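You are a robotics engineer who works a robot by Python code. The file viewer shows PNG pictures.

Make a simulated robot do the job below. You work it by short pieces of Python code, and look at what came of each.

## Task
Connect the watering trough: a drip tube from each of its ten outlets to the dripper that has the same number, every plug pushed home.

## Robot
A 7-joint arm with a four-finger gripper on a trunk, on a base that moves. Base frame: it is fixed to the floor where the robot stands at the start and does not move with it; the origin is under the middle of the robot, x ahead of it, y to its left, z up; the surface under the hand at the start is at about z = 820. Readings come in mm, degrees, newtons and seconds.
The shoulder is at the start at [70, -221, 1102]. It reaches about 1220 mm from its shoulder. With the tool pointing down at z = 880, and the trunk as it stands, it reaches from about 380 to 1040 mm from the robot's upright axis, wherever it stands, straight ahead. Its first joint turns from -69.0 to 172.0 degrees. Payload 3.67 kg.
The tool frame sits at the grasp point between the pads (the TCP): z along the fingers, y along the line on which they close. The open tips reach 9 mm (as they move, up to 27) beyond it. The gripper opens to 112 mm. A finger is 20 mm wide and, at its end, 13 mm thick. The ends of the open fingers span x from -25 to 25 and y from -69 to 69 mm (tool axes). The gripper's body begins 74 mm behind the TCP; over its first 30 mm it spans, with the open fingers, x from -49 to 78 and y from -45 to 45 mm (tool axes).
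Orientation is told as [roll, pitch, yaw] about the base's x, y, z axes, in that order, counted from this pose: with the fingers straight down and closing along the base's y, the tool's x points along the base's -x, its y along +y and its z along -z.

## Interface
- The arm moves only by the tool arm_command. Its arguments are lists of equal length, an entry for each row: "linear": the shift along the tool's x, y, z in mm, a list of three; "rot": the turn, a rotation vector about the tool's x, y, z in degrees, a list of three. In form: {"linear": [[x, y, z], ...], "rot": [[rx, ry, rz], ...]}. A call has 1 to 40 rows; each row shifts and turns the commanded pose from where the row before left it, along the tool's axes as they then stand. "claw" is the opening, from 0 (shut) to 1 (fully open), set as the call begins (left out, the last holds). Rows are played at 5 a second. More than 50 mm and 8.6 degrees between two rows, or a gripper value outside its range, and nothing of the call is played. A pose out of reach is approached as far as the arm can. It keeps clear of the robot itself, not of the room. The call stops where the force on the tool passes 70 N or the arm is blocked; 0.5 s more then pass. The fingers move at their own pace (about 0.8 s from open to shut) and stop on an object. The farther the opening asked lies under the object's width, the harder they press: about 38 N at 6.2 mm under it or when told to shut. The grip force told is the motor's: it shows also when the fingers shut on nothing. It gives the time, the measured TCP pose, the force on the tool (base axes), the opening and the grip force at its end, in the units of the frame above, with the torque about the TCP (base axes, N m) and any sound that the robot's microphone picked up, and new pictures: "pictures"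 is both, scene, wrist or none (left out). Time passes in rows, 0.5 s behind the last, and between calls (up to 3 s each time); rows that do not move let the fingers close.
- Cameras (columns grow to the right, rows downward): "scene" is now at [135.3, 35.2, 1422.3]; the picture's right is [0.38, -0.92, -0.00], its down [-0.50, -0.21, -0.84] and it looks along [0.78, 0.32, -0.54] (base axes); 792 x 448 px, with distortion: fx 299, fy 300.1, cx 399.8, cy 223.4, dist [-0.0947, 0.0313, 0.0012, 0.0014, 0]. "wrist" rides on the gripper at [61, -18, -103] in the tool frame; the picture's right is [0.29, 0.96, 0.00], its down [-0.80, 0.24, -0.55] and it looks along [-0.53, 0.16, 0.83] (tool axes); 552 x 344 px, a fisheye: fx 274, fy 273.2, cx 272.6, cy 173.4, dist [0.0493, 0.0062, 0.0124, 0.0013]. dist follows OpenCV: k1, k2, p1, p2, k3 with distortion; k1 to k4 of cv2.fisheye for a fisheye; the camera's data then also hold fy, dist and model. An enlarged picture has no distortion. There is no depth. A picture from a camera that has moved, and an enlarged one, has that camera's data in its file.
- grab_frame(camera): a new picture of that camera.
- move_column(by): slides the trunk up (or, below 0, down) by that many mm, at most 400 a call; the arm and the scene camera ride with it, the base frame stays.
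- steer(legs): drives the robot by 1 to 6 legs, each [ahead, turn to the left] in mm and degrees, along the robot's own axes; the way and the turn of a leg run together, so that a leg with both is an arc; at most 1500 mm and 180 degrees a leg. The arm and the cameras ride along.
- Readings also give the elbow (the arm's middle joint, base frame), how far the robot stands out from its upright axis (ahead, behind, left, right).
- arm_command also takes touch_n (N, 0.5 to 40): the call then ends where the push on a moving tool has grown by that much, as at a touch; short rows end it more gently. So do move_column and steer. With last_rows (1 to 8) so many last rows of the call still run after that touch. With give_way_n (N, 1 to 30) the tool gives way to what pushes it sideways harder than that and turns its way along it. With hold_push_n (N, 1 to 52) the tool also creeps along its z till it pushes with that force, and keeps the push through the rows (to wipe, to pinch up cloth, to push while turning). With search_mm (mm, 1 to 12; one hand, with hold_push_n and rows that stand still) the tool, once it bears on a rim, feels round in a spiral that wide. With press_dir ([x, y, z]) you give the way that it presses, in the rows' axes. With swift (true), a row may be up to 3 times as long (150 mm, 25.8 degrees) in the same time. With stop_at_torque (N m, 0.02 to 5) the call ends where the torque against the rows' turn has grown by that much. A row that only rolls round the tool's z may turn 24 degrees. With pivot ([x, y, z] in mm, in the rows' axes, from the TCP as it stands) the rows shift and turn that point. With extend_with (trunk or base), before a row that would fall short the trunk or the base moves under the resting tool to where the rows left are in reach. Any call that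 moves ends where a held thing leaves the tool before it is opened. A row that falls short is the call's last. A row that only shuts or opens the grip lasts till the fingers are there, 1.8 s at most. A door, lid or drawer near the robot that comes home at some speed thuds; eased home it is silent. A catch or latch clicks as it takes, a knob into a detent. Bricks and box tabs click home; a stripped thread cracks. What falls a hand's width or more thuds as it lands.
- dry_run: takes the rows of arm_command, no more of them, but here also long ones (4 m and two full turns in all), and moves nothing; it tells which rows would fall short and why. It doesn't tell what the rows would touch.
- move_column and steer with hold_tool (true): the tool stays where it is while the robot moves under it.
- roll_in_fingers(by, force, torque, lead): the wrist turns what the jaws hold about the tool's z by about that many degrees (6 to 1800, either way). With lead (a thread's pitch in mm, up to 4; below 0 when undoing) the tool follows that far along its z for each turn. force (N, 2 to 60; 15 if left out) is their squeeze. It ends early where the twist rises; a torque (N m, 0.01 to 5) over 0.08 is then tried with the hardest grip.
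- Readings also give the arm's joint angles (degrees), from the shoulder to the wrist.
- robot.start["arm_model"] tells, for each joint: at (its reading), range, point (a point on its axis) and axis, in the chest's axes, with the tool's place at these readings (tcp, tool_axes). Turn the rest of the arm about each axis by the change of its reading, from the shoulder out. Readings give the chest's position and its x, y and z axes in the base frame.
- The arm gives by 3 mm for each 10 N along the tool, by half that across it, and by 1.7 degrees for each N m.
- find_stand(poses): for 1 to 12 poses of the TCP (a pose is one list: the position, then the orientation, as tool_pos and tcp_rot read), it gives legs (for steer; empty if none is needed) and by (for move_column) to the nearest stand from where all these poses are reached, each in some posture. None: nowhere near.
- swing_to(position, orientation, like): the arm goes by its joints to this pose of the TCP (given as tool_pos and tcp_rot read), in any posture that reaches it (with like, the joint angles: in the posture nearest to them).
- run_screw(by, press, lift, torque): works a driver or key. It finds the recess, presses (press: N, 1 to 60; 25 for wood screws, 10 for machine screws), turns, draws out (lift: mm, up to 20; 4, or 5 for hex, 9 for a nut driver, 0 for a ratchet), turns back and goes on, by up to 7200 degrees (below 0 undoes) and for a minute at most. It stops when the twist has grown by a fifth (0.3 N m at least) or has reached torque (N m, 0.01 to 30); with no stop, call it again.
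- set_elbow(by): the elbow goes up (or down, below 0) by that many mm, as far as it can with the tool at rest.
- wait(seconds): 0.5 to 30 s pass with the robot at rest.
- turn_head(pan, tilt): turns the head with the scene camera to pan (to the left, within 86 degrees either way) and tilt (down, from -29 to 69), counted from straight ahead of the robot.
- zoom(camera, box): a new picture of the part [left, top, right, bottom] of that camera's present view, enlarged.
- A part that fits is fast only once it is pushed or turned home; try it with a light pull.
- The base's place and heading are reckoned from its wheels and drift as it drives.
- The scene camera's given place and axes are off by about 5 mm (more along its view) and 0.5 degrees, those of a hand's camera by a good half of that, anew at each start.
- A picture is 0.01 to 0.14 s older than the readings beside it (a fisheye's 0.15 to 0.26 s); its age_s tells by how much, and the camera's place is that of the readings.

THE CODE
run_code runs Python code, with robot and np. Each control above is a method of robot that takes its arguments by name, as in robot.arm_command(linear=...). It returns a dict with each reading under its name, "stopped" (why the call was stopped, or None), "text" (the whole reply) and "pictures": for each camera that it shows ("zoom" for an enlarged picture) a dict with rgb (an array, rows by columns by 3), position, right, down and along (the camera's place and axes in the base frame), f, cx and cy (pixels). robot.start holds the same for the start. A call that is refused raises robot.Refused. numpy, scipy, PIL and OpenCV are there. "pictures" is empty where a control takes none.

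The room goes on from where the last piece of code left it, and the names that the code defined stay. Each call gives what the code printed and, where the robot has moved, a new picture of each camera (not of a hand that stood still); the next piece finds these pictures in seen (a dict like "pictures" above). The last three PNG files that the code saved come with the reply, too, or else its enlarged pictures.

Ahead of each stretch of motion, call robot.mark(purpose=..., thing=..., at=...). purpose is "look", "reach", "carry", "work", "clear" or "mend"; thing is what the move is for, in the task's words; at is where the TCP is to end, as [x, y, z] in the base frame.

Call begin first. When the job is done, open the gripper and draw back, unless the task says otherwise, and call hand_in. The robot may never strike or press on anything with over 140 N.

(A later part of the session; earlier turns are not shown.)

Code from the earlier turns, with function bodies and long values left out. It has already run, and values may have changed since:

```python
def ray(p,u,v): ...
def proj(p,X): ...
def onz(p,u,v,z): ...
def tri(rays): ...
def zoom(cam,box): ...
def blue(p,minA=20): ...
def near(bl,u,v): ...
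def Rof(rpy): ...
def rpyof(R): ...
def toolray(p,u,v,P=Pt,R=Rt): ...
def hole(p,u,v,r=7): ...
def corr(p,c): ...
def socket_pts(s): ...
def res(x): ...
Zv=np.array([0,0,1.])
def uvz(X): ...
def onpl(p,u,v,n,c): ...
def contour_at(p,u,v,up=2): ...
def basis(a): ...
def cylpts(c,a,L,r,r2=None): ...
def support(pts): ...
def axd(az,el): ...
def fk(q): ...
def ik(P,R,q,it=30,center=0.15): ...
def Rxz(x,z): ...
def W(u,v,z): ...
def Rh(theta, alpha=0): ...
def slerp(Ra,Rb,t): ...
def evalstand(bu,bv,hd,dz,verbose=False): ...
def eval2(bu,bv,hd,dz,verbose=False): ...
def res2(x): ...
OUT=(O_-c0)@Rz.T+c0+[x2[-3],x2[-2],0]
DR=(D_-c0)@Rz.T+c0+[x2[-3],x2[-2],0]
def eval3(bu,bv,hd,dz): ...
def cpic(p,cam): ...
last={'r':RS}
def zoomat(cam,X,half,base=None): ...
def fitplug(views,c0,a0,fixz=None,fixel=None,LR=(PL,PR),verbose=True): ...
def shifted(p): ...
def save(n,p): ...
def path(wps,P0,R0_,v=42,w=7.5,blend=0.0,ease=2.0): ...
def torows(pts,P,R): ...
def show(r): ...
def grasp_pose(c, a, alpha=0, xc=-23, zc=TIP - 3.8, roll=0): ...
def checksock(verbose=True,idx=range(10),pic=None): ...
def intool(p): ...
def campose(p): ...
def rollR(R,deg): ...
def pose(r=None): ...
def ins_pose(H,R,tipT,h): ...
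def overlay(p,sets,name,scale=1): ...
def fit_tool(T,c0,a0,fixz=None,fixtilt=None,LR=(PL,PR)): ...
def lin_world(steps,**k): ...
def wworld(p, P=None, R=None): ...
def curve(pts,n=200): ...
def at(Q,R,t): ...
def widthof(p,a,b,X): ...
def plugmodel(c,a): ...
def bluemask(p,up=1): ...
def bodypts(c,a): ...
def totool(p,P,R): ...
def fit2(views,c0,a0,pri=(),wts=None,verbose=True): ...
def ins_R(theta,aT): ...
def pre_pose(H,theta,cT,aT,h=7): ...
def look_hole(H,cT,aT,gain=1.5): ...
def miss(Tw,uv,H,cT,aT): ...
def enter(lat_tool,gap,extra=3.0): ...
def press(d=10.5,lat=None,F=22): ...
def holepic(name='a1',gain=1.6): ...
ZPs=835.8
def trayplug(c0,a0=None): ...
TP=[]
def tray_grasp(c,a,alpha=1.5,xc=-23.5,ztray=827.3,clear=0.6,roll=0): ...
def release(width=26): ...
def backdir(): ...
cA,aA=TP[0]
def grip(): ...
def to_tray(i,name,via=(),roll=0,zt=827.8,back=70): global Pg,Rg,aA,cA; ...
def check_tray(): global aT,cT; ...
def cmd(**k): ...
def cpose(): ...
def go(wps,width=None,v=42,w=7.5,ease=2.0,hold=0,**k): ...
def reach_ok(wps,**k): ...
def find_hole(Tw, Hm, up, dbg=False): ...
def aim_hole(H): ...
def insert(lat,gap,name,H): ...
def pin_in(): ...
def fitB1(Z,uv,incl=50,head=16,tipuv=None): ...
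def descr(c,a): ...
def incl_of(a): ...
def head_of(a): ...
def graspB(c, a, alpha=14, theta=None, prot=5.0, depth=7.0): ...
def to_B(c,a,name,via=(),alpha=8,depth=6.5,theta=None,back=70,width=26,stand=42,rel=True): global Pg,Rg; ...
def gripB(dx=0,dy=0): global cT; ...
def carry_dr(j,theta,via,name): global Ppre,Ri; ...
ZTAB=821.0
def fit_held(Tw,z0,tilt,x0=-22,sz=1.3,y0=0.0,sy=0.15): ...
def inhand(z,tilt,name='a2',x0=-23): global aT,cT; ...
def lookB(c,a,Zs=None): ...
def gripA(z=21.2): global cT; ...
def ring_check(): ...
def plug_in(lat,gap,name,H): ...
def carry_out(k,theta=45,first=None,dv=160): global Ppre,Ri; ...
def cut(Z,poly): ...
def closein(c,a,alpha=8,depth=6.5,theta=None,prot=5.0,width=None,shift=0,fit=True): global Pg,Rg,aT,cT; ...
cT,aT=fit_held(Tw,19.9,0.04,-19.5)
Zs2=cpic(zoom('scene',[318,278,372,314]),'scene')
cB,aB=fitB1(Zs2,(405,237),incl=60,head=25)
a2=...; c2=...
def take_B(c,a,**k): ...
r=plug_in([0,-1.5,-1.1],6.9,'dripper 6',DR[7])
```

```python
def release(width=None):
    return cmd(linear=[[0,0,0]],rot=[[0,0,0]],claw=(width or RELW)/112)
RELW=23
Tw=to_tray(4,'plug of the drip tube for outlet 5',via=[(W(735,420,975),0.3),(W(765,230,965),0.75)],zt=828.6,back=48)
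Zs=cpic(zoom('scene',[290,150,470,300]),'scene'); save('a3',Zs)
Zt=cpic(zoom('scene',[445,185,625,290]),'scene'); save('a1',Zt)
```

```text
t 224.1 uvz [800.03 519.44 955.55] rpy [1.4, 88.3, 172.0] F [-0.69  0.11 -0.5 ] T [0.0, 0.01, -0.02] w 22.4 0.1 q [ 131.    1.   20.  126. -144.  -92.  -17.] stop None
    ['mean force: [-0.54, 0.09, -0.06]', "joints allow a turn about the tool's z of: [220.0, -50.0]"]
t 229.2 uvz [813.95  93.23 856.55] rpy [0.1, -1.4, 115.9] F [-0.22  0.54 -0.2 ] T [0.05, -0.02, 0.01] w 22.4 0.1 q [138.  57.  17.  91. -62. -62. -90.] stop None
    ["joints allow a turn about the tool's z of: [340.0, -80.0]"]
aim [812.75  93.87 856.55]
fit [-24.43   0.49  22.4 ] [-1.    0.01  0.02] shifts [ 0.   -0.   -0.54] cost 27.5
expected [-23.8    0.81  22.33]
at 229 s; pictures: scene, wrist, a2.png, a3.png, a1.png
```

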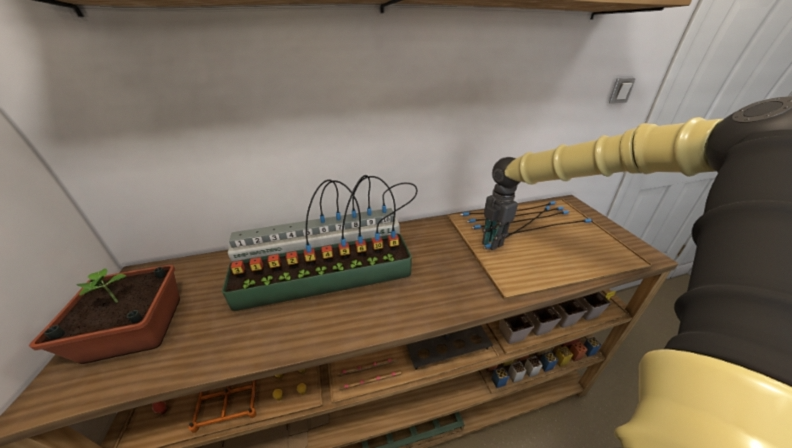

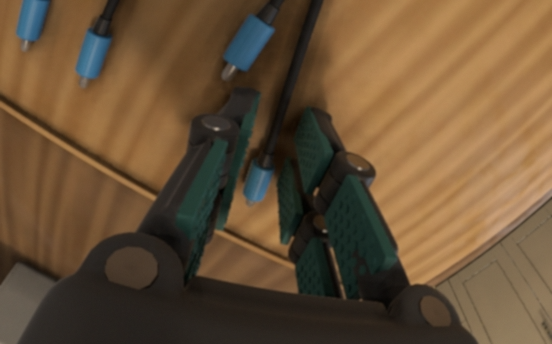

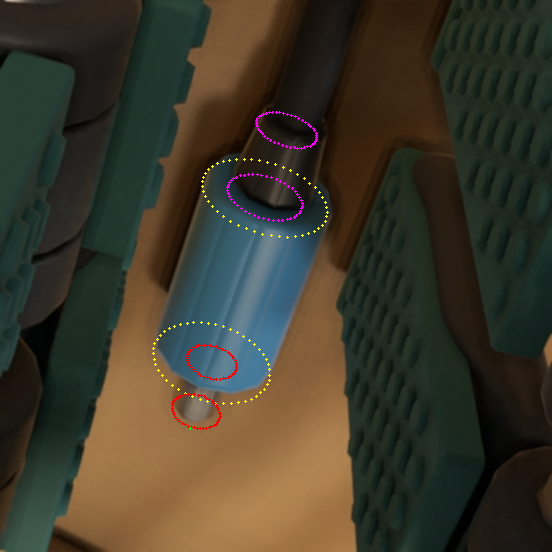

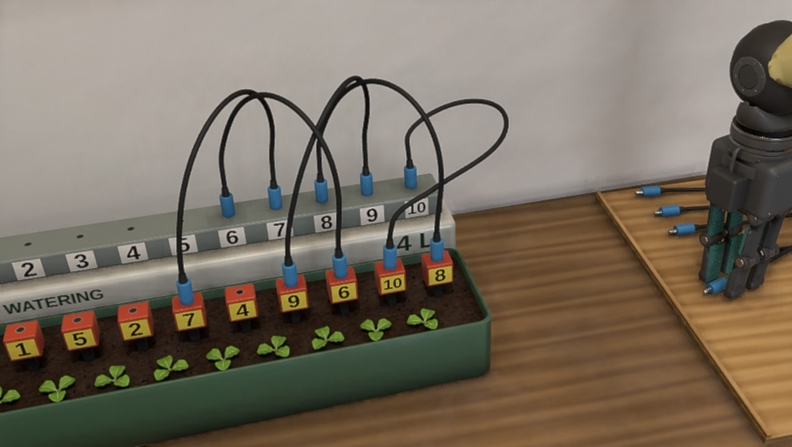

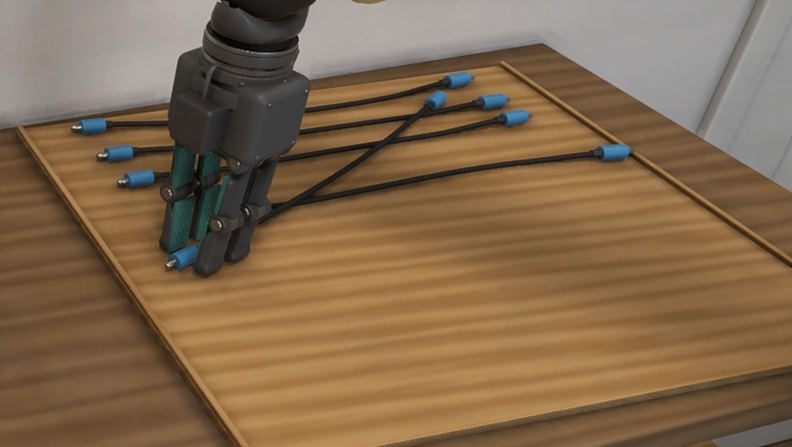

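```python
P,R=pose(); up=R.T@Zv; c0=cT.copy()
c_,a_=fit2([Tw],cT,aT,pri=[lambda c,a:(a@up)/0.1,lambda c,a:(c[2]-21)/0.5],wts=[0.01]); overlay(Tw,plugmodel(c_,a_),'a2')
Zb=zoomat('scene',cA+Zv*5,12); overlay(totool(Zb,P,R),plugmodel(c_,a_),'a1')
```

```text
fit [-23.69   0.27  21.02] [-0.97  0.04  0.23] shifts [ 0.   -0.   -0.14] cost 25.7
at 229 s; pictures: a2.png, a1.png
```

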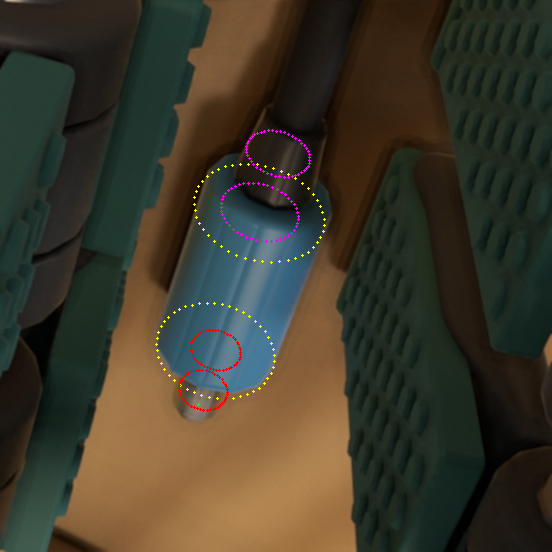

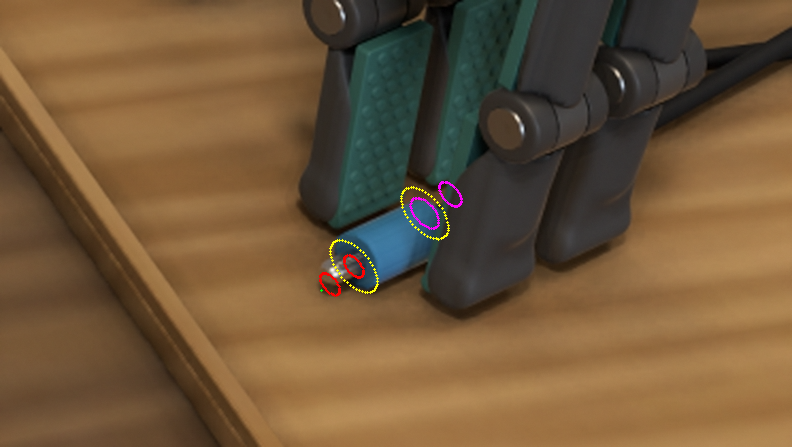

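```python
cT=np.array([-23.4,0.5,22.0]); aT=np.array([-1,0,0.024])
Tw=gripA(21.0)
k=4
if 12<last['r']['grip_width']<13.8:
    P,R=cpose(); Rc=rollR(Rh(35,-5),60)
    res_=carry_out(k,dv=175,first=[(P+Zv*35,R,22),(W(815,100,1080),slerp(R,Rc,0.2),46),(W(775,230,1180),slerp(R,Rc,0.55),46)])
    Zs=cpic(zoom('scene',[230,150,430,330]),'scene'); save('a3',Zs)
```

```text
t 229.7 uvz [813.76  92.91 856.99] rpy [0.1, -1.4, 115.9] F [ 0.71 -0.01 -0.4 ] T [-0.01, 0.02, 0.06] w 13.1 32.8 q [138.  57.  17.  92. -62. -62. -90.] stop None
    ['mean force: [-0.01, -0.15, 0.2]', "joints allow a turn about the tool's z of: [340.0, -80.0]"]
free y -0.27 dz 1.2 [-23.7   -0.11  22.17] cost 0.4
t 238.2 uvz [904.4  668.34 996.91] rpy [-9.1, 88.5, 135.0] F [-0.62 -0.1   0.3 ] T [0.01, 0.0, 0.02] w 13.1 32.4 q [ 124.  -12.   30.   90. -110.  -96.  -38.] stop None
    ["joints allow a turn about the tool's z of: [220.0, -120.0]"]
aim [905.2  667.02 995.22]
hole px [204.55 410.8 ] score 0.28
hole [-53.23   1.65  27.36] gap 8.7 miss by picture [0.12 1.77 4.47] by model [0.06 0.48 2.13]
at 238 s; pictures: scene, wrist, a2.png, a1.png, a3.png
```

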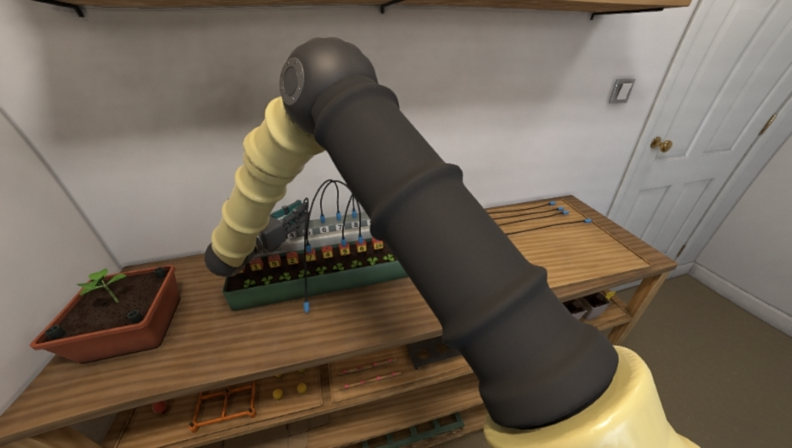

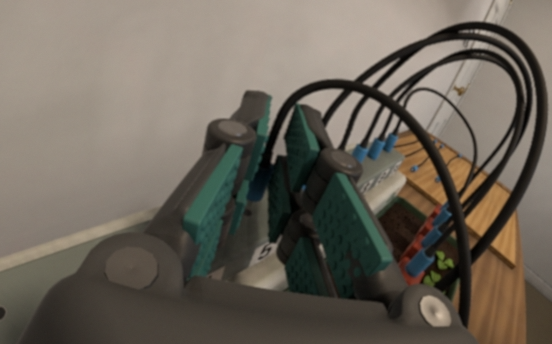

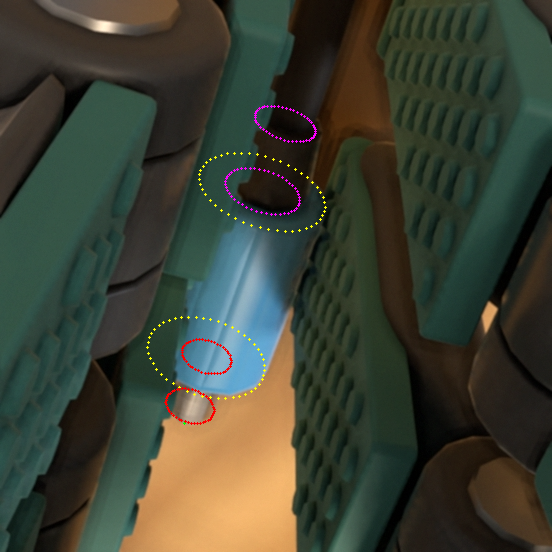

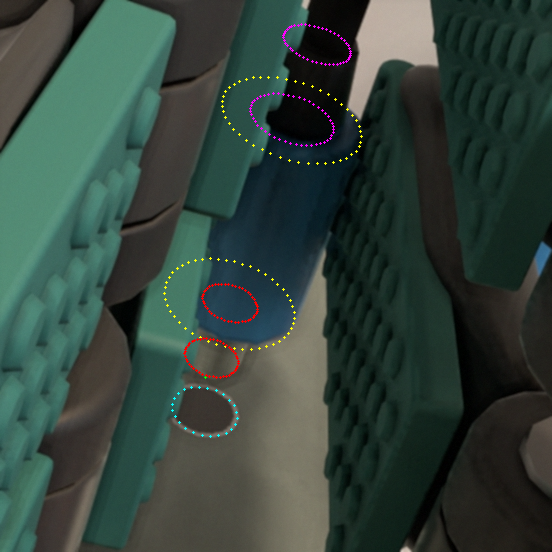

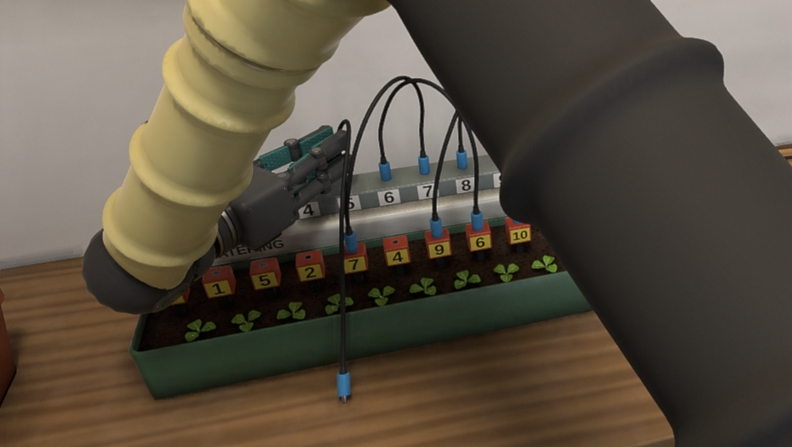

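```python
r=plug_in([0,1.1,3.3],8.0,'outlet 5',OUT[k])
```

```text
t 239.9 uvz [906.15 665.41 984.38] rpy [-14.7, 89.0, 129.2] F [0.63 2.73 3.9 ] T [0.05, -0.13, 0.04] w 13.1 32.0 q [ 123.  -12.   29.   90. -111.  -96.  -37.] stop None
    ["joints allow a turn about the tool's z of: [220.0, -120.0]"]
  went [  1.74  -2.93 -12.53] of 11.0
t 241.8 uvz [905.67 665.73 979.32] rpy [-20.0, 89.0, 124.1] F [0.44 2.77 9.9 ] T [-0.06, -0.15, 0.06] w 13.1 32.7 q [ 122.  -12.   29.   90. -111.  -96.  -37.] stop None
    ["joints allow a turn about the tool's z of: [220.0, -120.0]", 'heard: snap']
  went [-0.47  0.32 -5.07]
at 242 s; pictures: scene, wrist, a1.png, a2.png
```

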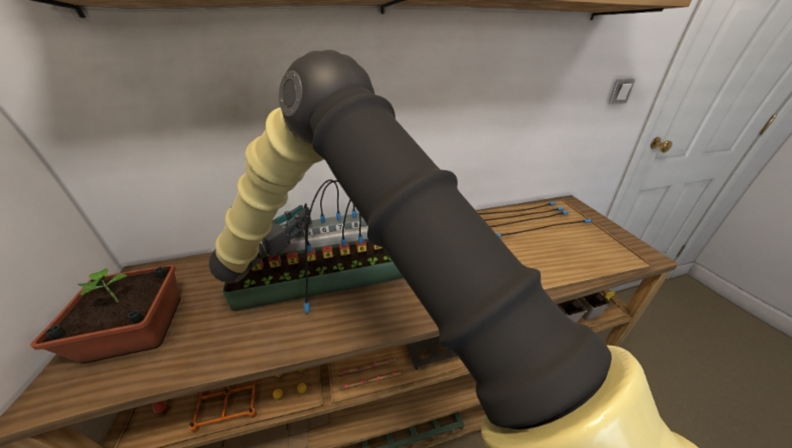

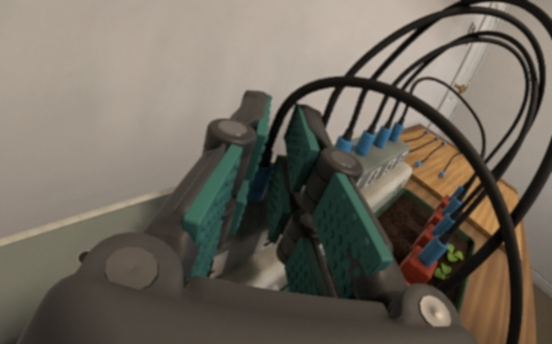

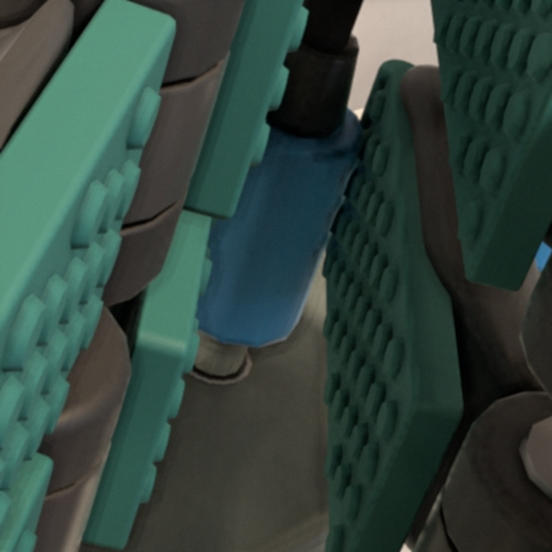

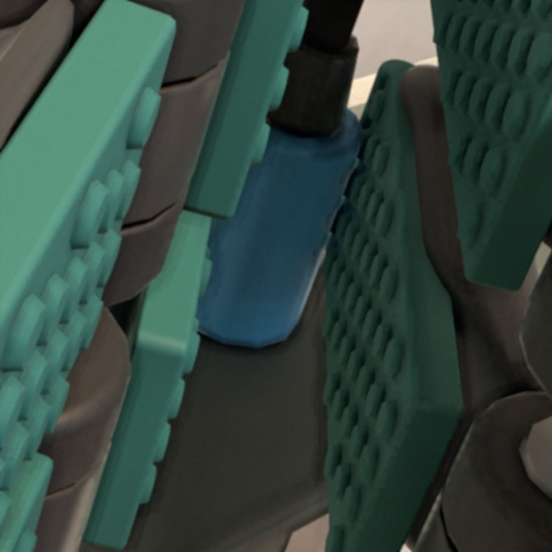

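```python
Zt=cpic(zoom('scene',[470,190,600,255]),'scene')
overlay(Zt,sum([plugmodel(c,a)[:1] for c,a in TP[5:]],[]),'a1')
print([uvz(onz(Zt,*b[0],ZPs)).round(1) for b in blue(Zt,60)])
```

```text
[array([ 978.7, -277.6,  835.8]), array([ 934.8, -280.1,  835.8]), array([ 905. , -278.4,  835.8]), array([ 833.3, -318.6,  835.8]), array([849.1,  48.9, 835.8])]
at 242 s; pictures: a1.png
```

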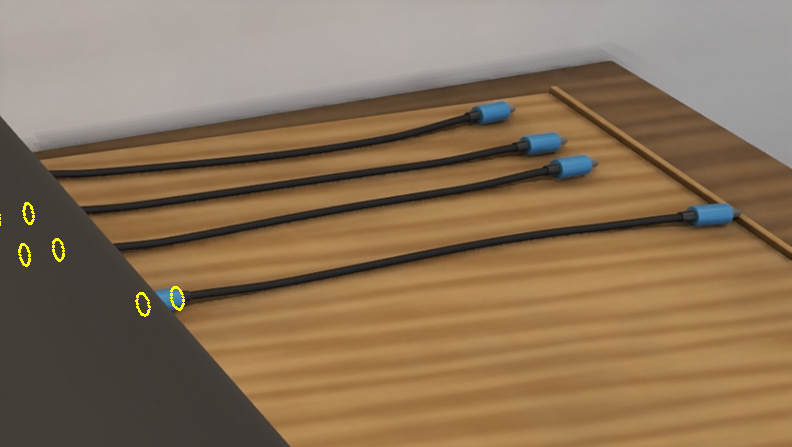

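```python
RELW=26
Tw=to_tray(5,'plug of the drip tube for outlet 4',via=[(W(715,710,1035),0.2),(W(705,350,1000),0.65)],zt=828.4)
for i in (6,7,8):
    try: TP[i]=trayplug(*TP[i])[:2]
    except Exception as ex: print(i,ex)
Zt=cpic(zoom('scene',[445,195,545,255]),'scene'); overlay(Zt,sum([plugmodel(c,a)[:1] for c,a in TP[5:]],[]),'a1')
```

```text
t 243.2 uvz [905.95 665.74 979.09] rpy [-17.1, 89.1, 126.8] F [-0.08 -0.49  0.2 ] T [0.0, 0.0, 0.0] w 25.7 0.1 q [ 122.  -12.   29.   90. -111.  -96.  -37.] stop None
    ['mean force: [-0.13, -0.15, 0.45]', "joints allow a turn about the tool's z of: [220.0, -120.0]"]
t 249.6 uvz [846.08  32.59 857.21] rpy [0.0, -1.4, 97.9] F [-0.6  -0.61  0.4 ] T [-0.03, 0.04, 0.0] w 25.7 0.1 q [128.  63.  31.  82. -68. -70. -77.] stop None
    ["joints allow a turn about the tool's z of: [320.0, -90.0]"]
aim [847.87  33.43 856.35]
fit [-24.96  -3.05  22.97] [-1.    0.02  0.02] shifts [-0.    0.    0.02] cost 6.8
expected [-23.68  -1.64  23.  ]
tray plug [908.84  98.01 835.8 ] az 87.3
tray plug [952.2   96.08 835.8 ] az 87.0
tray plug [1001.     97.44  835.8 ] az 83.0
at 250 s; pictures: scene, wrist, a2.png, a1.png
```

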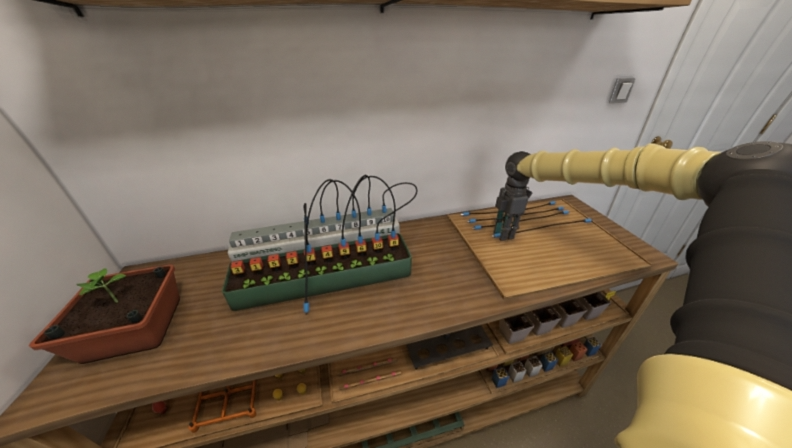

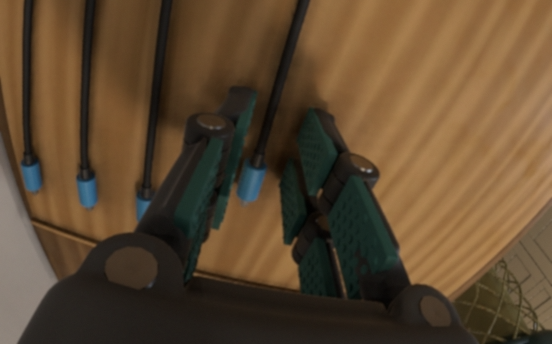

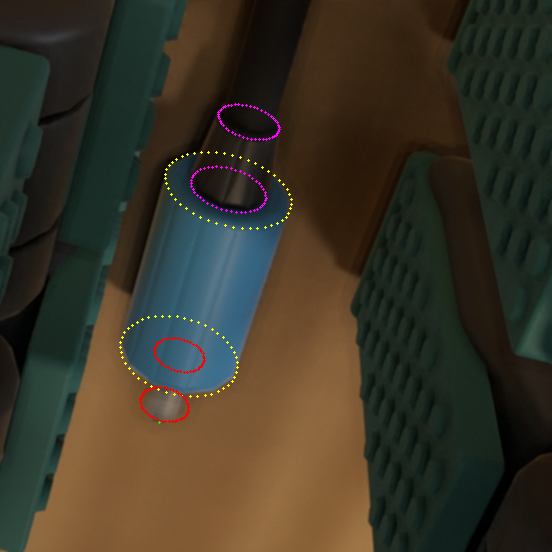

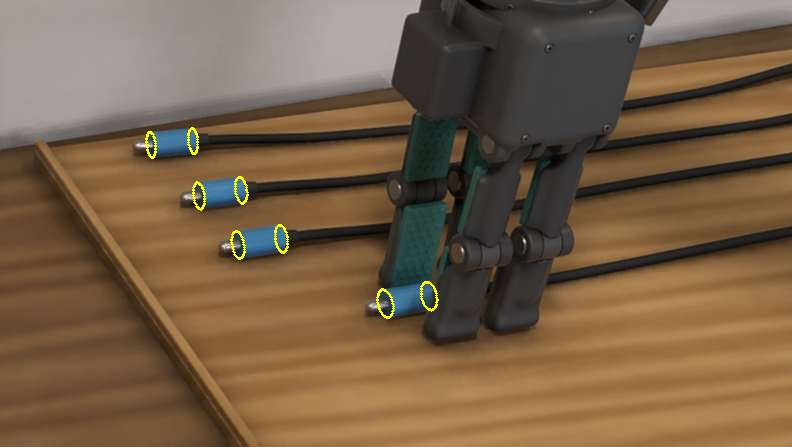

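```python
Zp=cpic(zoom('scene',[25,255,195,370]),'scene'); save('a3',Zp)
Tw=gripA(21.4)
k=3
if 12<last['r']['grip_width']<13.8:
    P,R=cpose(); Rc=rollR(Rh(35,-5),60)
    res_=carry_out(k,dv=175,theta=42,first=[(P+Zv*35,R,22),(W(760,240,1110),slerp(R,Rc,0.5),46)])
```

```text
t 250.3 uvz [849.23  32.92 856.33] rpy [0.0, -1.4, 97.9] F [-0.2   0.64  0.5 ] T [0.03, 0.0, 0.0] w 12.8 31.0 q [128.  62.  31.  81. -67. -70. -78.] stop None
    ['mean force: [-0.07, -0.03, 0.22]', "joints allow a turn about the tool's z of: [320.0, -90.0]"]
free y 0.06 dz -0.3 [-24.11   0.02  21.15] cost 0.3
40 would fall short: row 26, 27 (row 26: the arm would meet the robot's body; short by 21.0 mm and 0.0 degrees; another posture of the arm reaches the last pose; with extend_with the robot looks for a place from which the rows are in reach)
at 250 s; pictures: scene, wrist, a3.png, a2.png
```

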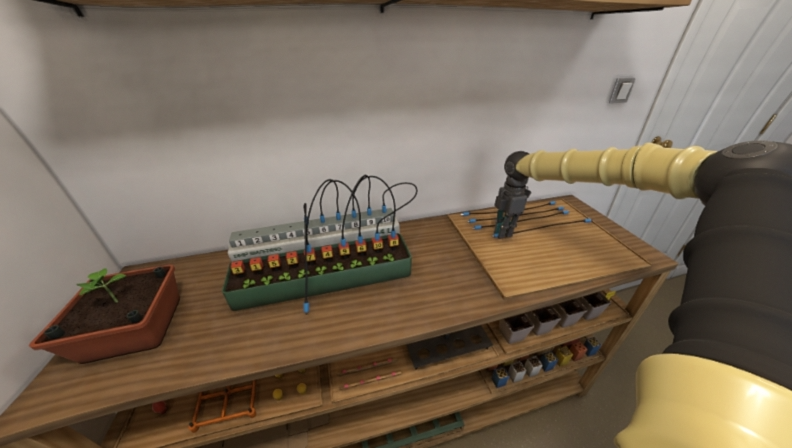

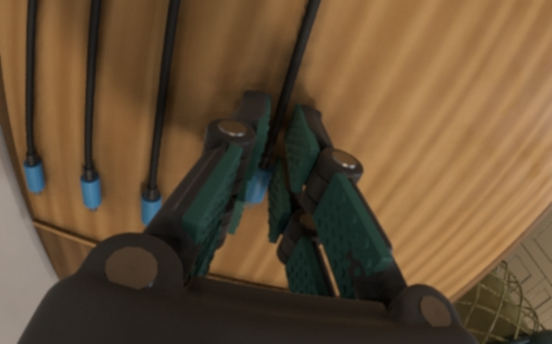

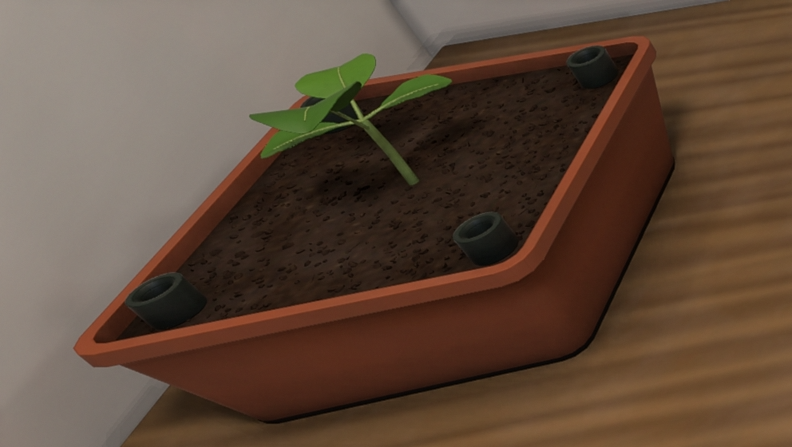

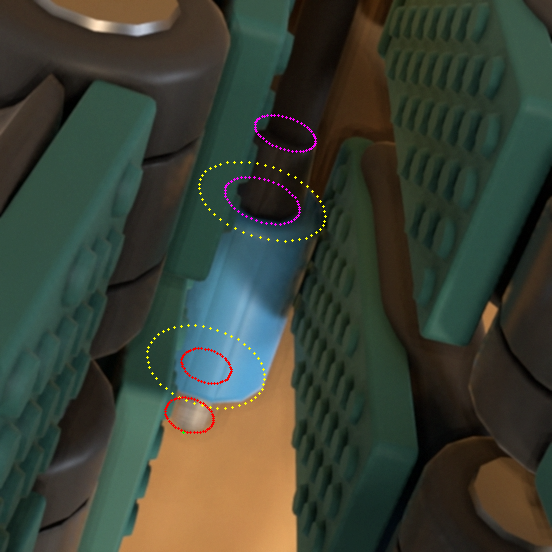

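```python
print('pot foot',[uvz(onz(Zp,*q,ZTAB)).round() for q in [(580,355),(674,168),(265,421)]])
for z in (895,910,925): print(z,[uvz(onz(Zp,*q,z)).round() for q in [(525,268),(650,42),(78,348)]])
res_=carry_out(k,dv=132,theta=42,first=[(P+Zv*35,R,22),(W(760,240,1110),slerp(R,Rc,0.5),46)])
Zs=cpic(zoom('scene',[215,150,415,330]),'scene'); save('a3',Zs)
```

```text
pot foot [array([ 690., 1025.,  821.]), array([ 842., 1021.,  821.]), array([ 693., 1182.,  821.])]
895 [array([ 697., 1023.,  895.]), array([ 897., 1025.,  895.]), array([ 705., 1231.,  895.])]
910 [array([ 682., 1011.,  910.]), array([ 876., 1012.,  910.]), array([ 689., 1213.,  910.])]
925 [array([666., 998., 925.]), array([ 855., 1000.,  925.]), array([ 674., 1194.,  925.])]
t 258.3 uvz [905.14 711.91 994.  ] rpy [6.3, 88.7, 153.2] F [-0.68  0.82  0.  ] T [0.06, 0.0, -0.02] w 12.8 30.7 q [ 123.  -14.   32.   87. -111.  -96.  -40.] stop None
    ["joints allow a turn about the tool's z of: [220.0, -90.0]"]
aim [905.29 711.75 995.6 ]
hole px [197.61 410.32] score 0.25
hole [-50.46   0.48  24.09] gap 5.4 miss by picture [0.05 0.46 2.32] by model [ 0.02 -0.34  0.75]
at 258 s; pictures: scene, wrist, a1.png, a3.png
```

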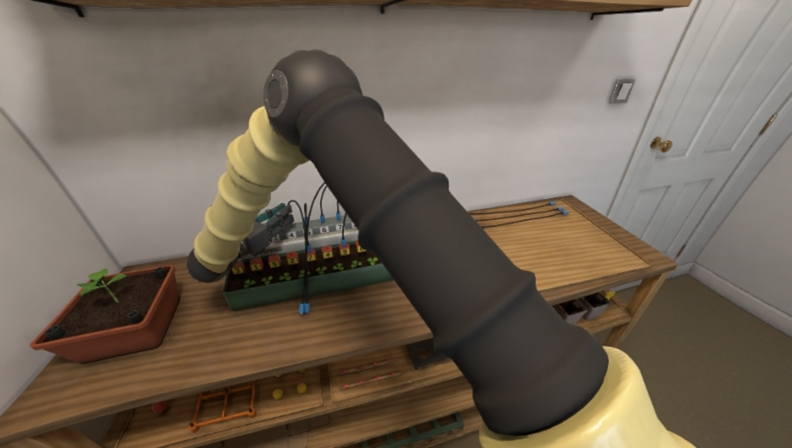

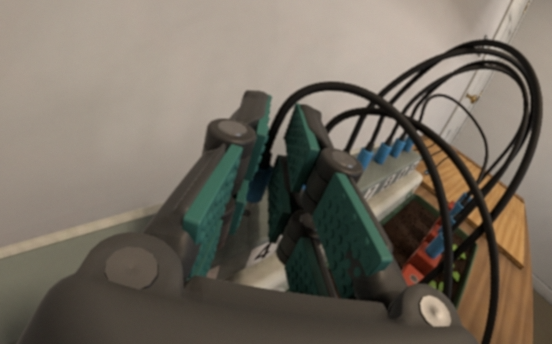

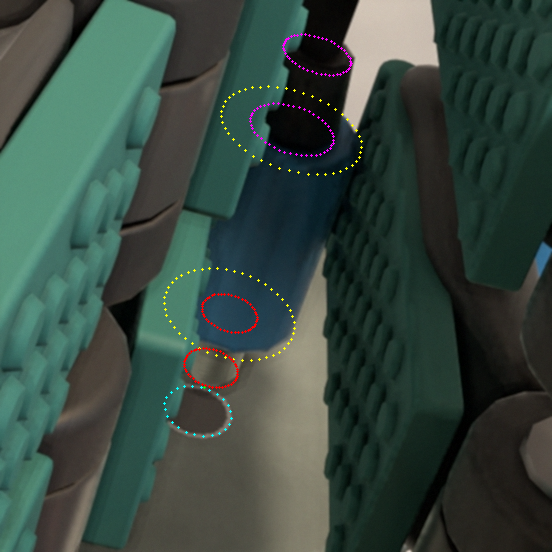

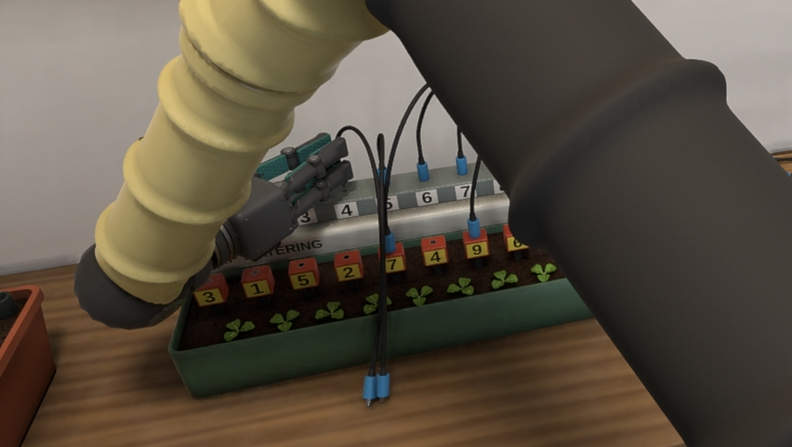

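```python
r=plug_in([0,0.1,1.5],5.6,'outlet 4',OUT[k])
Zc=cpic(zoom('scene',[280,195,330,275]),'scene'); Zs2=cpic(zoom('scene',[278,288,332,324]),'scene'); Zw=zoom('wrist',[380,80,552,344])
save('a1',Zc); save('a2',Zs2); save('a3',Zw)
```

```text
t 259.7 uvz [905.51 711.44 987.17] rpy [1.2, 88.8, 148.0] F [-0.31 -0.66  3.4 ] T [0.03, -0.07, 0.0] w 12.8 31.2 q [ 122.  -14.   32.   87. -112.  -96.  -40.] stop None
    ["joints allow a turn about the tool's z of: [220.0, -90.0]"]
  went [ 0.37 -0.47 -6.83] of 8.6
t 261.7 uvz [904.51 711.43 979.04] rpy [-9.6, 89.2, 137.1] F [-0.95  1.06 13.7 ] T [-0.14, -0.24, 0.01] w 12.8 31.2 q [ 121.  -14.   31.   87. -112.  -97.  -39.] stop None
    ["joints allow a turn about the tool's z of: [220.0, -90.0]", 'heard: snap']
  went [-1.   -0.01 -8.12]
at 262 s; pictures: scene, wrist, a1.png, a2.png, a3.png
```

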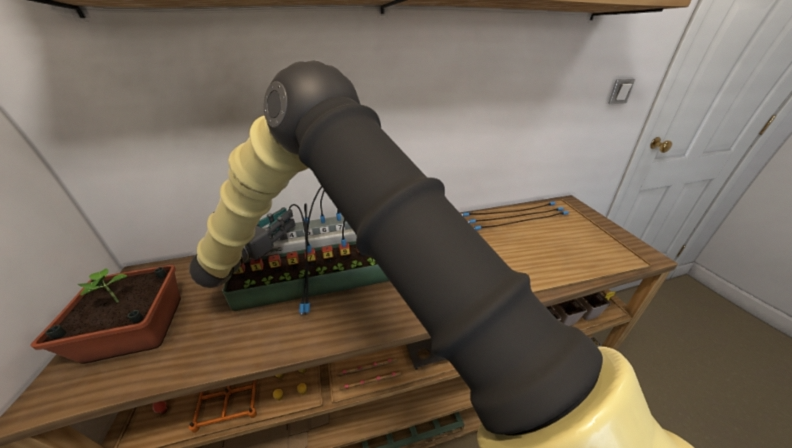

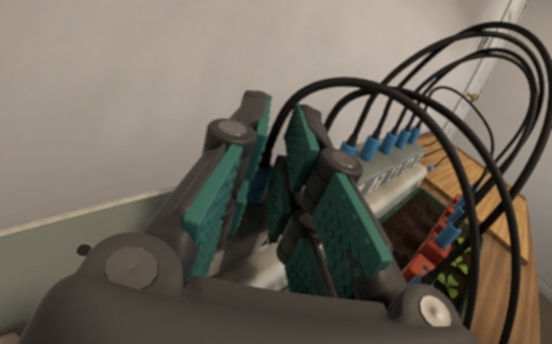

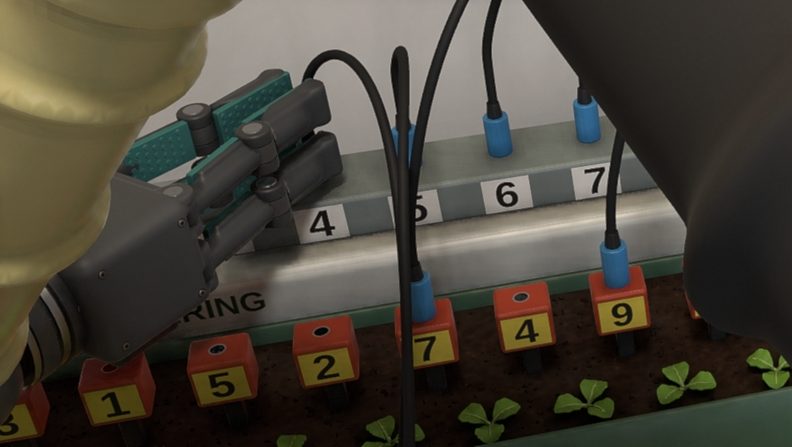

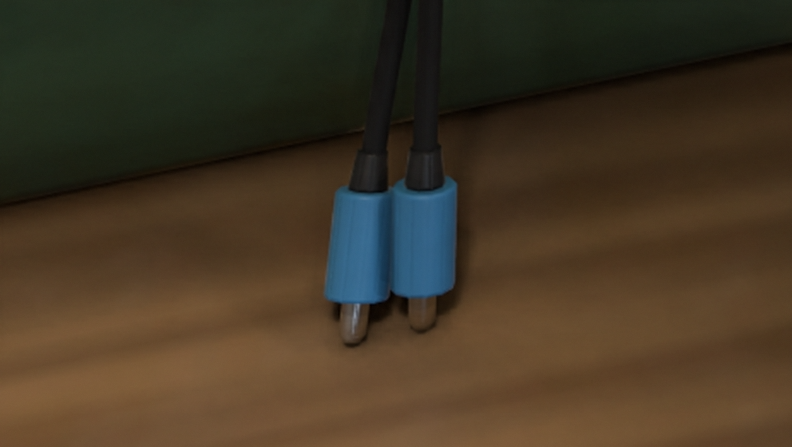

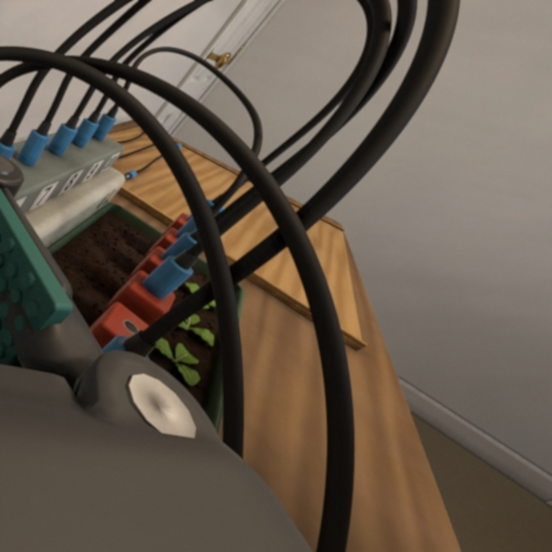

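```python
Z5=cut(Zs2,[(300,170),(392,170),(391,310),(300,320)]); Z4=cut(Zs2,[(391,170),(470,170),(470,310),(390,310)])
cB,aB=fitB1(Z5,(424,238),incl=57,head=5); c4,a4=fitB1(Z4,(360,245),incl=57,head=15)
overlay(Zs2,plugmodel(cB,aB)+plugmodel(c4,a4),'a3')
r=to_B(cB,aB,'free plug of the tube of outlet 5',via=[(W(715,765,985),0.4)],alpha=2,depth=6,theta=-8,width=22,stand=40)
if r: 
    Zw=zoom('wrist',[190,70,330,210]); save('a1',Zw)
    Zs=cpic(zoom('scene',[240,165,400,330]),'scene'); save('a2',Zs)
```

```text
plug [707.37 676.59 839.22] incl 57.6 head 19.8 tip z 821.0
plug [708.8  689.33 838.9 ] incl 55.9 head 21.7 tip z 821.0
grasp [700.91 670.66 865.37] pitch 31 in tool [-19.21   0.    19.79] lowest 825.2 max u 737.2 at z 867.0
t 263.1 uvz [904.81 711.37 978.77] rpy [-8.8, 89.3, 138.0] F [ 0.2  -0.03  0.  ] T [0.01, 0.01, 0.0] w 21.7 0.0 q [ 121.  -15.   31.   87. -112.  -97.  -39.] stop None
    ['mean force: [-0.31, 0.25, 0.02]', "joints allow a turn about the tool's z of: [220.0, -90.0]"]
t 266.8 uvz [666.87 664.63 884.  ] rpy [-22.5, 56.1, 171.0] F [ 0.61  0.01 -0.2 ] T [0.02, -0.02, 0.03] w 21.7 0.1 q [ 129.    8.   37.  137. -149.  -72.  -19.] stop None
    ["joints allow a turn about the tool's z of: [240.0, -60.0]"]
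at 267 s; pictures: scene, wrist, a3.png, a1.png, a2.png
```

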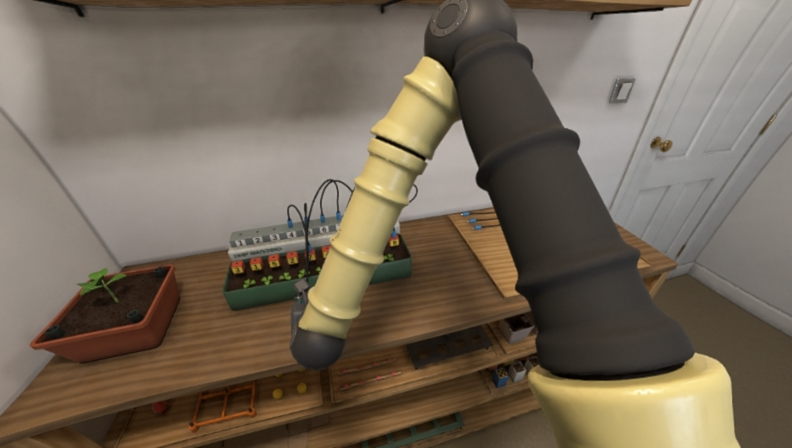

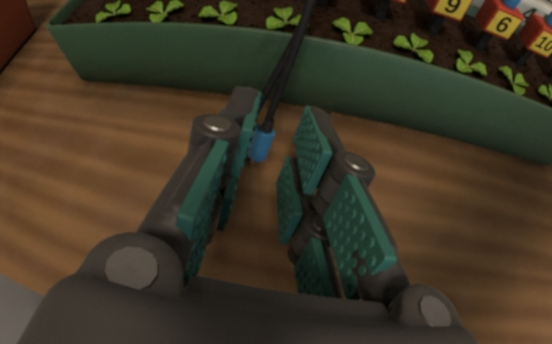

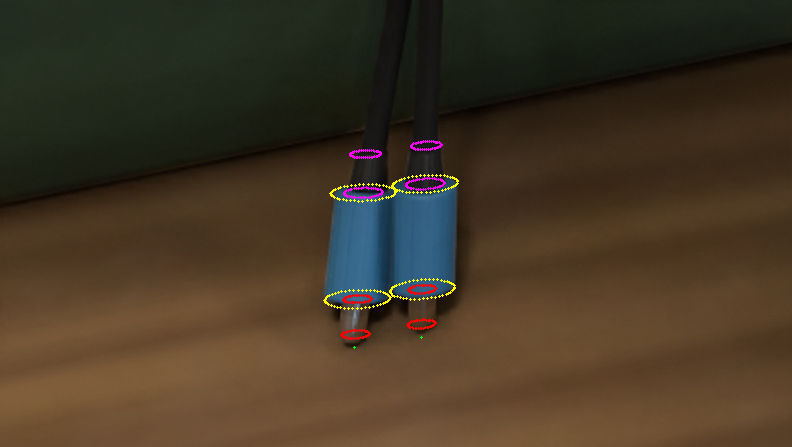

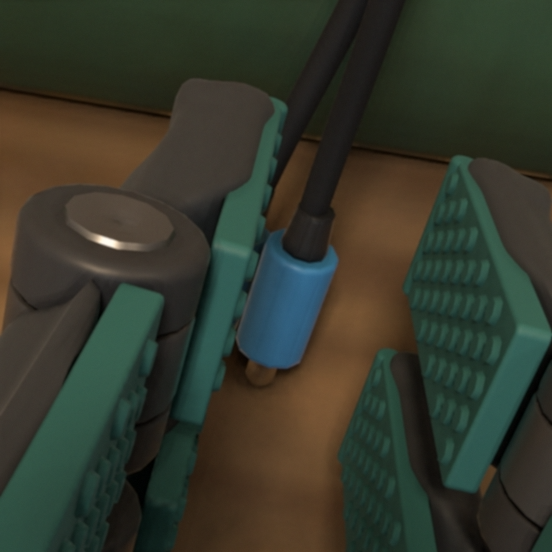

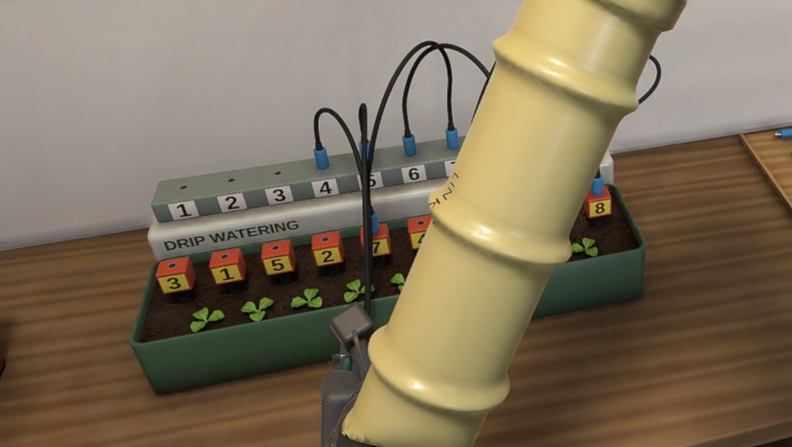

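```python
c2,a2=lookB(cB,aB,Z5)
Tw=closein(c2,a2,alpha=2,depth=6,theta=-8,shift=2.5,fit=False)
overlay(Tw,plugmodel(cT,aT),'a2')
```

```text
plug [703.88 675.26 841.45] incl 71.8 head 30.7 tip z 821.3
grasp [690.91 669.51 865.11] pitch 16 in tool [-19.21   0.    19.79] lowest 829.1 max u 726.1 at z 876.0
t 268.2 uvz [691.   667.51 865.01] rpy [-34.5, 69.9, 161.4] F [ 0.63 -0.5   0.7 ] T [0.02, 0.02, 0.0] w 21.7 0.1 q [ 123.    3.   32.  134. -161.  -88.  -13.] stop None
    ["joints allow a turn about the tool's z of: [190.0, -50.0]"]
planned [-19.21  -2.5   19.79] [-1.    0.    0.04]
at 268 s; pictures: scene, wrist, a1.png, a2.png
```

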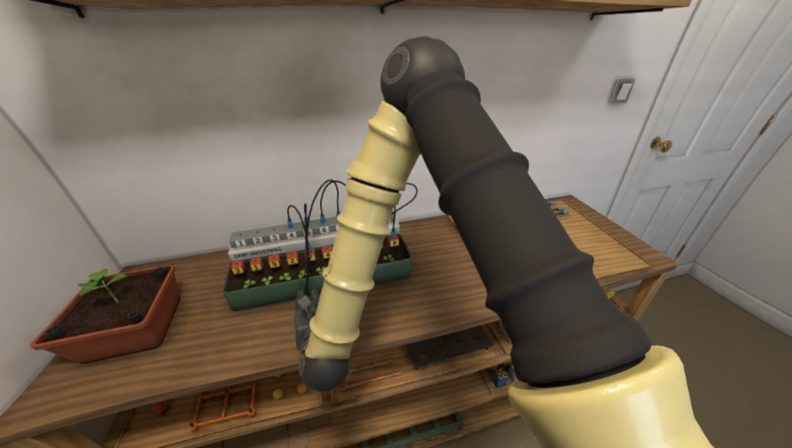

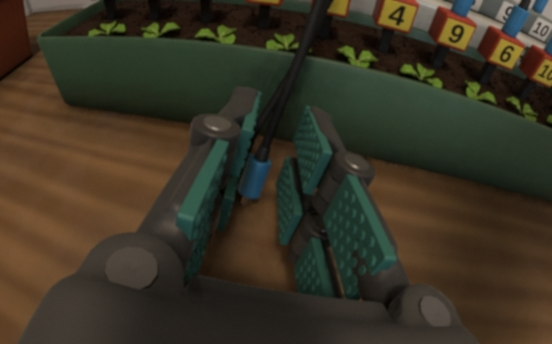

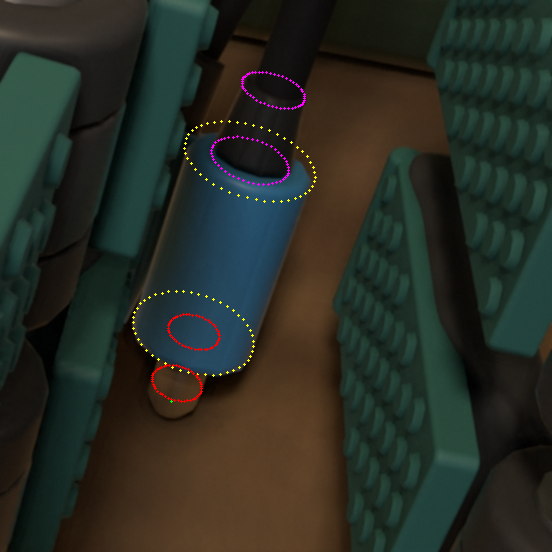

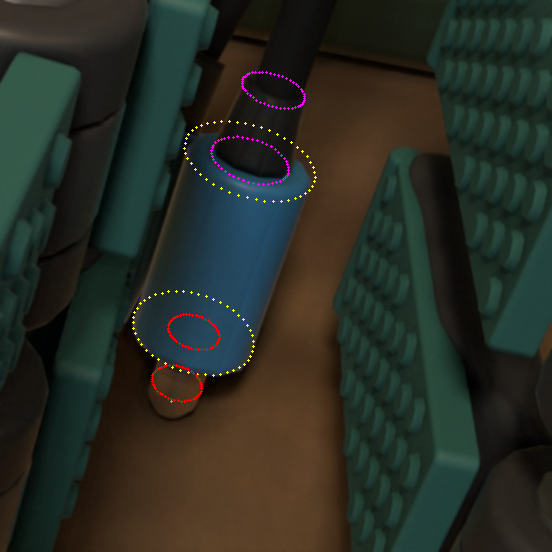

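```python
P,R=pose(); c0,a0=R.T@(cB-P),R.T@aB; print(c0,a0)
overlay(Tw,plugmodel(c0,a0),'a1')
Wn=wworld(zoom('wrist',[215,130,315,230]))
tab=[lambda c,a:((c+18.3*a)[2]-ZTAB-2.75)/0.7]
c3,a3=fit2([Wn,Z5],cB,aB,pri=tab+[lambda c,a:(incl_of(a)-57.6)/1.5],wts=[0.7,1.5]); descr(c3,a3); print(R.T@(c3-P),R.T@a3)
overlay(Wn,plugmodel(c3,a3),'a2')
graspB(c3,a3,alpha=2,depth=6,theta=-8)
```

```text
[-20.66  -2.39  24.15] [-0.98 -0.06 -0.21]
fit [590.69 777.54 839.8 ] [-0.53  0.07 -0.84] shifts [ 0.3   0.12 -0.35 -1.89  0.08  0.07] cost 45.9
plug [704.43 676.21 839.8 ] incl 57.5 head 16.6 tip z 821.6
[-20.95  -2.4   21.14] [-0.97 -0.03 -0.23]
grasp [698.29 670.85 866.15] pitch 32 in tool [-19.21   0.    19.79] lowest 826.3 max u 734.9 at z 868.0
at 269 s; pictures: a1.png, a2.png
```

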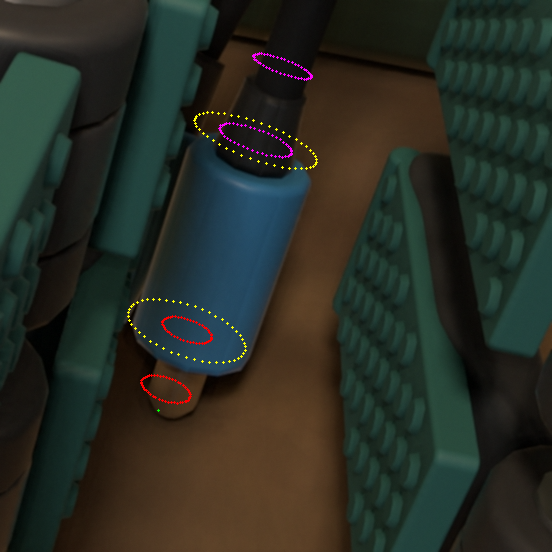

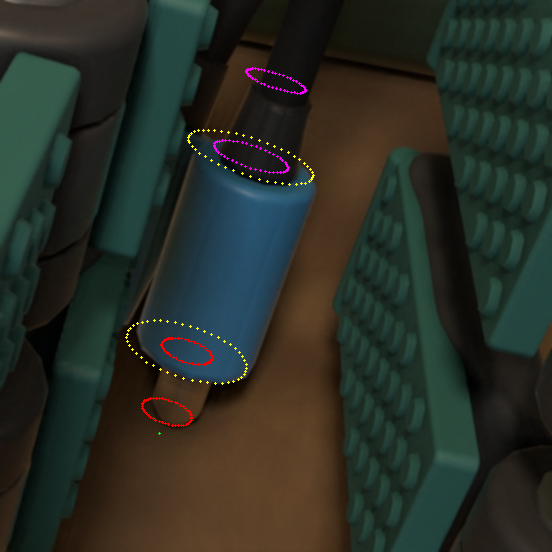

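```python
c_,a_=fit2([Tw],np.array([-20,-2.5,21.]),np.array([-1,0,-0.14]),pri=[lambda c,a:(a[2]+0.15)/0.005,lambda c,a:((P+R@(c+18.3*a))[2]-ZTAB-2.75)/1.0,lambda c,a:(c[2]-21)/1.5],wts=[0.01])
c3,a3=P+R@c_,R@a_; descr(c3,a3)
Pg,Rg=graspB(c3,a3,alpha=3,depth=6,theta=-8); Pg=Pg+Rg[:,1]*2.0
Pe,Re=cpose(); robot.mark(purpose='mend',thing='tilt of the hand at the free plug of the tube of outlet 5',at=[float(x) for x in Pg])
r=go([(Pe+(Pg-P),Rg@R.T@Re,8)],w=5,ease=1)
Tw=intool(zoom('wrist',[215,130,315,230])); c0,a0=Rg.T@(c3-Pg),Rg.T@a3
cT,aT=fit2([Tw],c0,a0,pri=[lambda c,a:(c[2]-c0[2])/0.8,lambda c,a:(a[2]-a0[2])/0.005],wts=[0.01]); overlay(dict(Tw,rgb=np.clip(Tw['rgb']*1.4,0,255)),plugmodel(cT,aT),'a1')
```

```text
fit [-20.52  -2.49  21.14] [-0.99  0.01 -0.15] shifts [-0.   -0.   -0.07] cost 15.2
plug [704.55 676.23 840.22] incl 62.6 head 15.6 tip z 821.2
grasp [696.87 671.36 866.27] pitch 28 in tool [-19.32   0.    19.69] lowest 827.7 max u 733.9 at z 871.0
t 269.8 uvz [697.38 670.   866.66] rpy [-19.6, 59.8, 175.0] F [ 1.24 -0.5  -0.9 ] T [0.03, 0.01, 0.03] w 21.7 0.0 q [ 127.    6.   34.  133. -153.  -73.  -20.] stop None
    ["joints allow a turn about the tool's z of: [240.0, -60.0]"]
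fit [-15.04  -2.58  16.33] [-0.99  0.12  0.05] shifts [-0.    0.    0.67] cost 55.1
at 270 s; pictures: scene, wrist, a1.png
```

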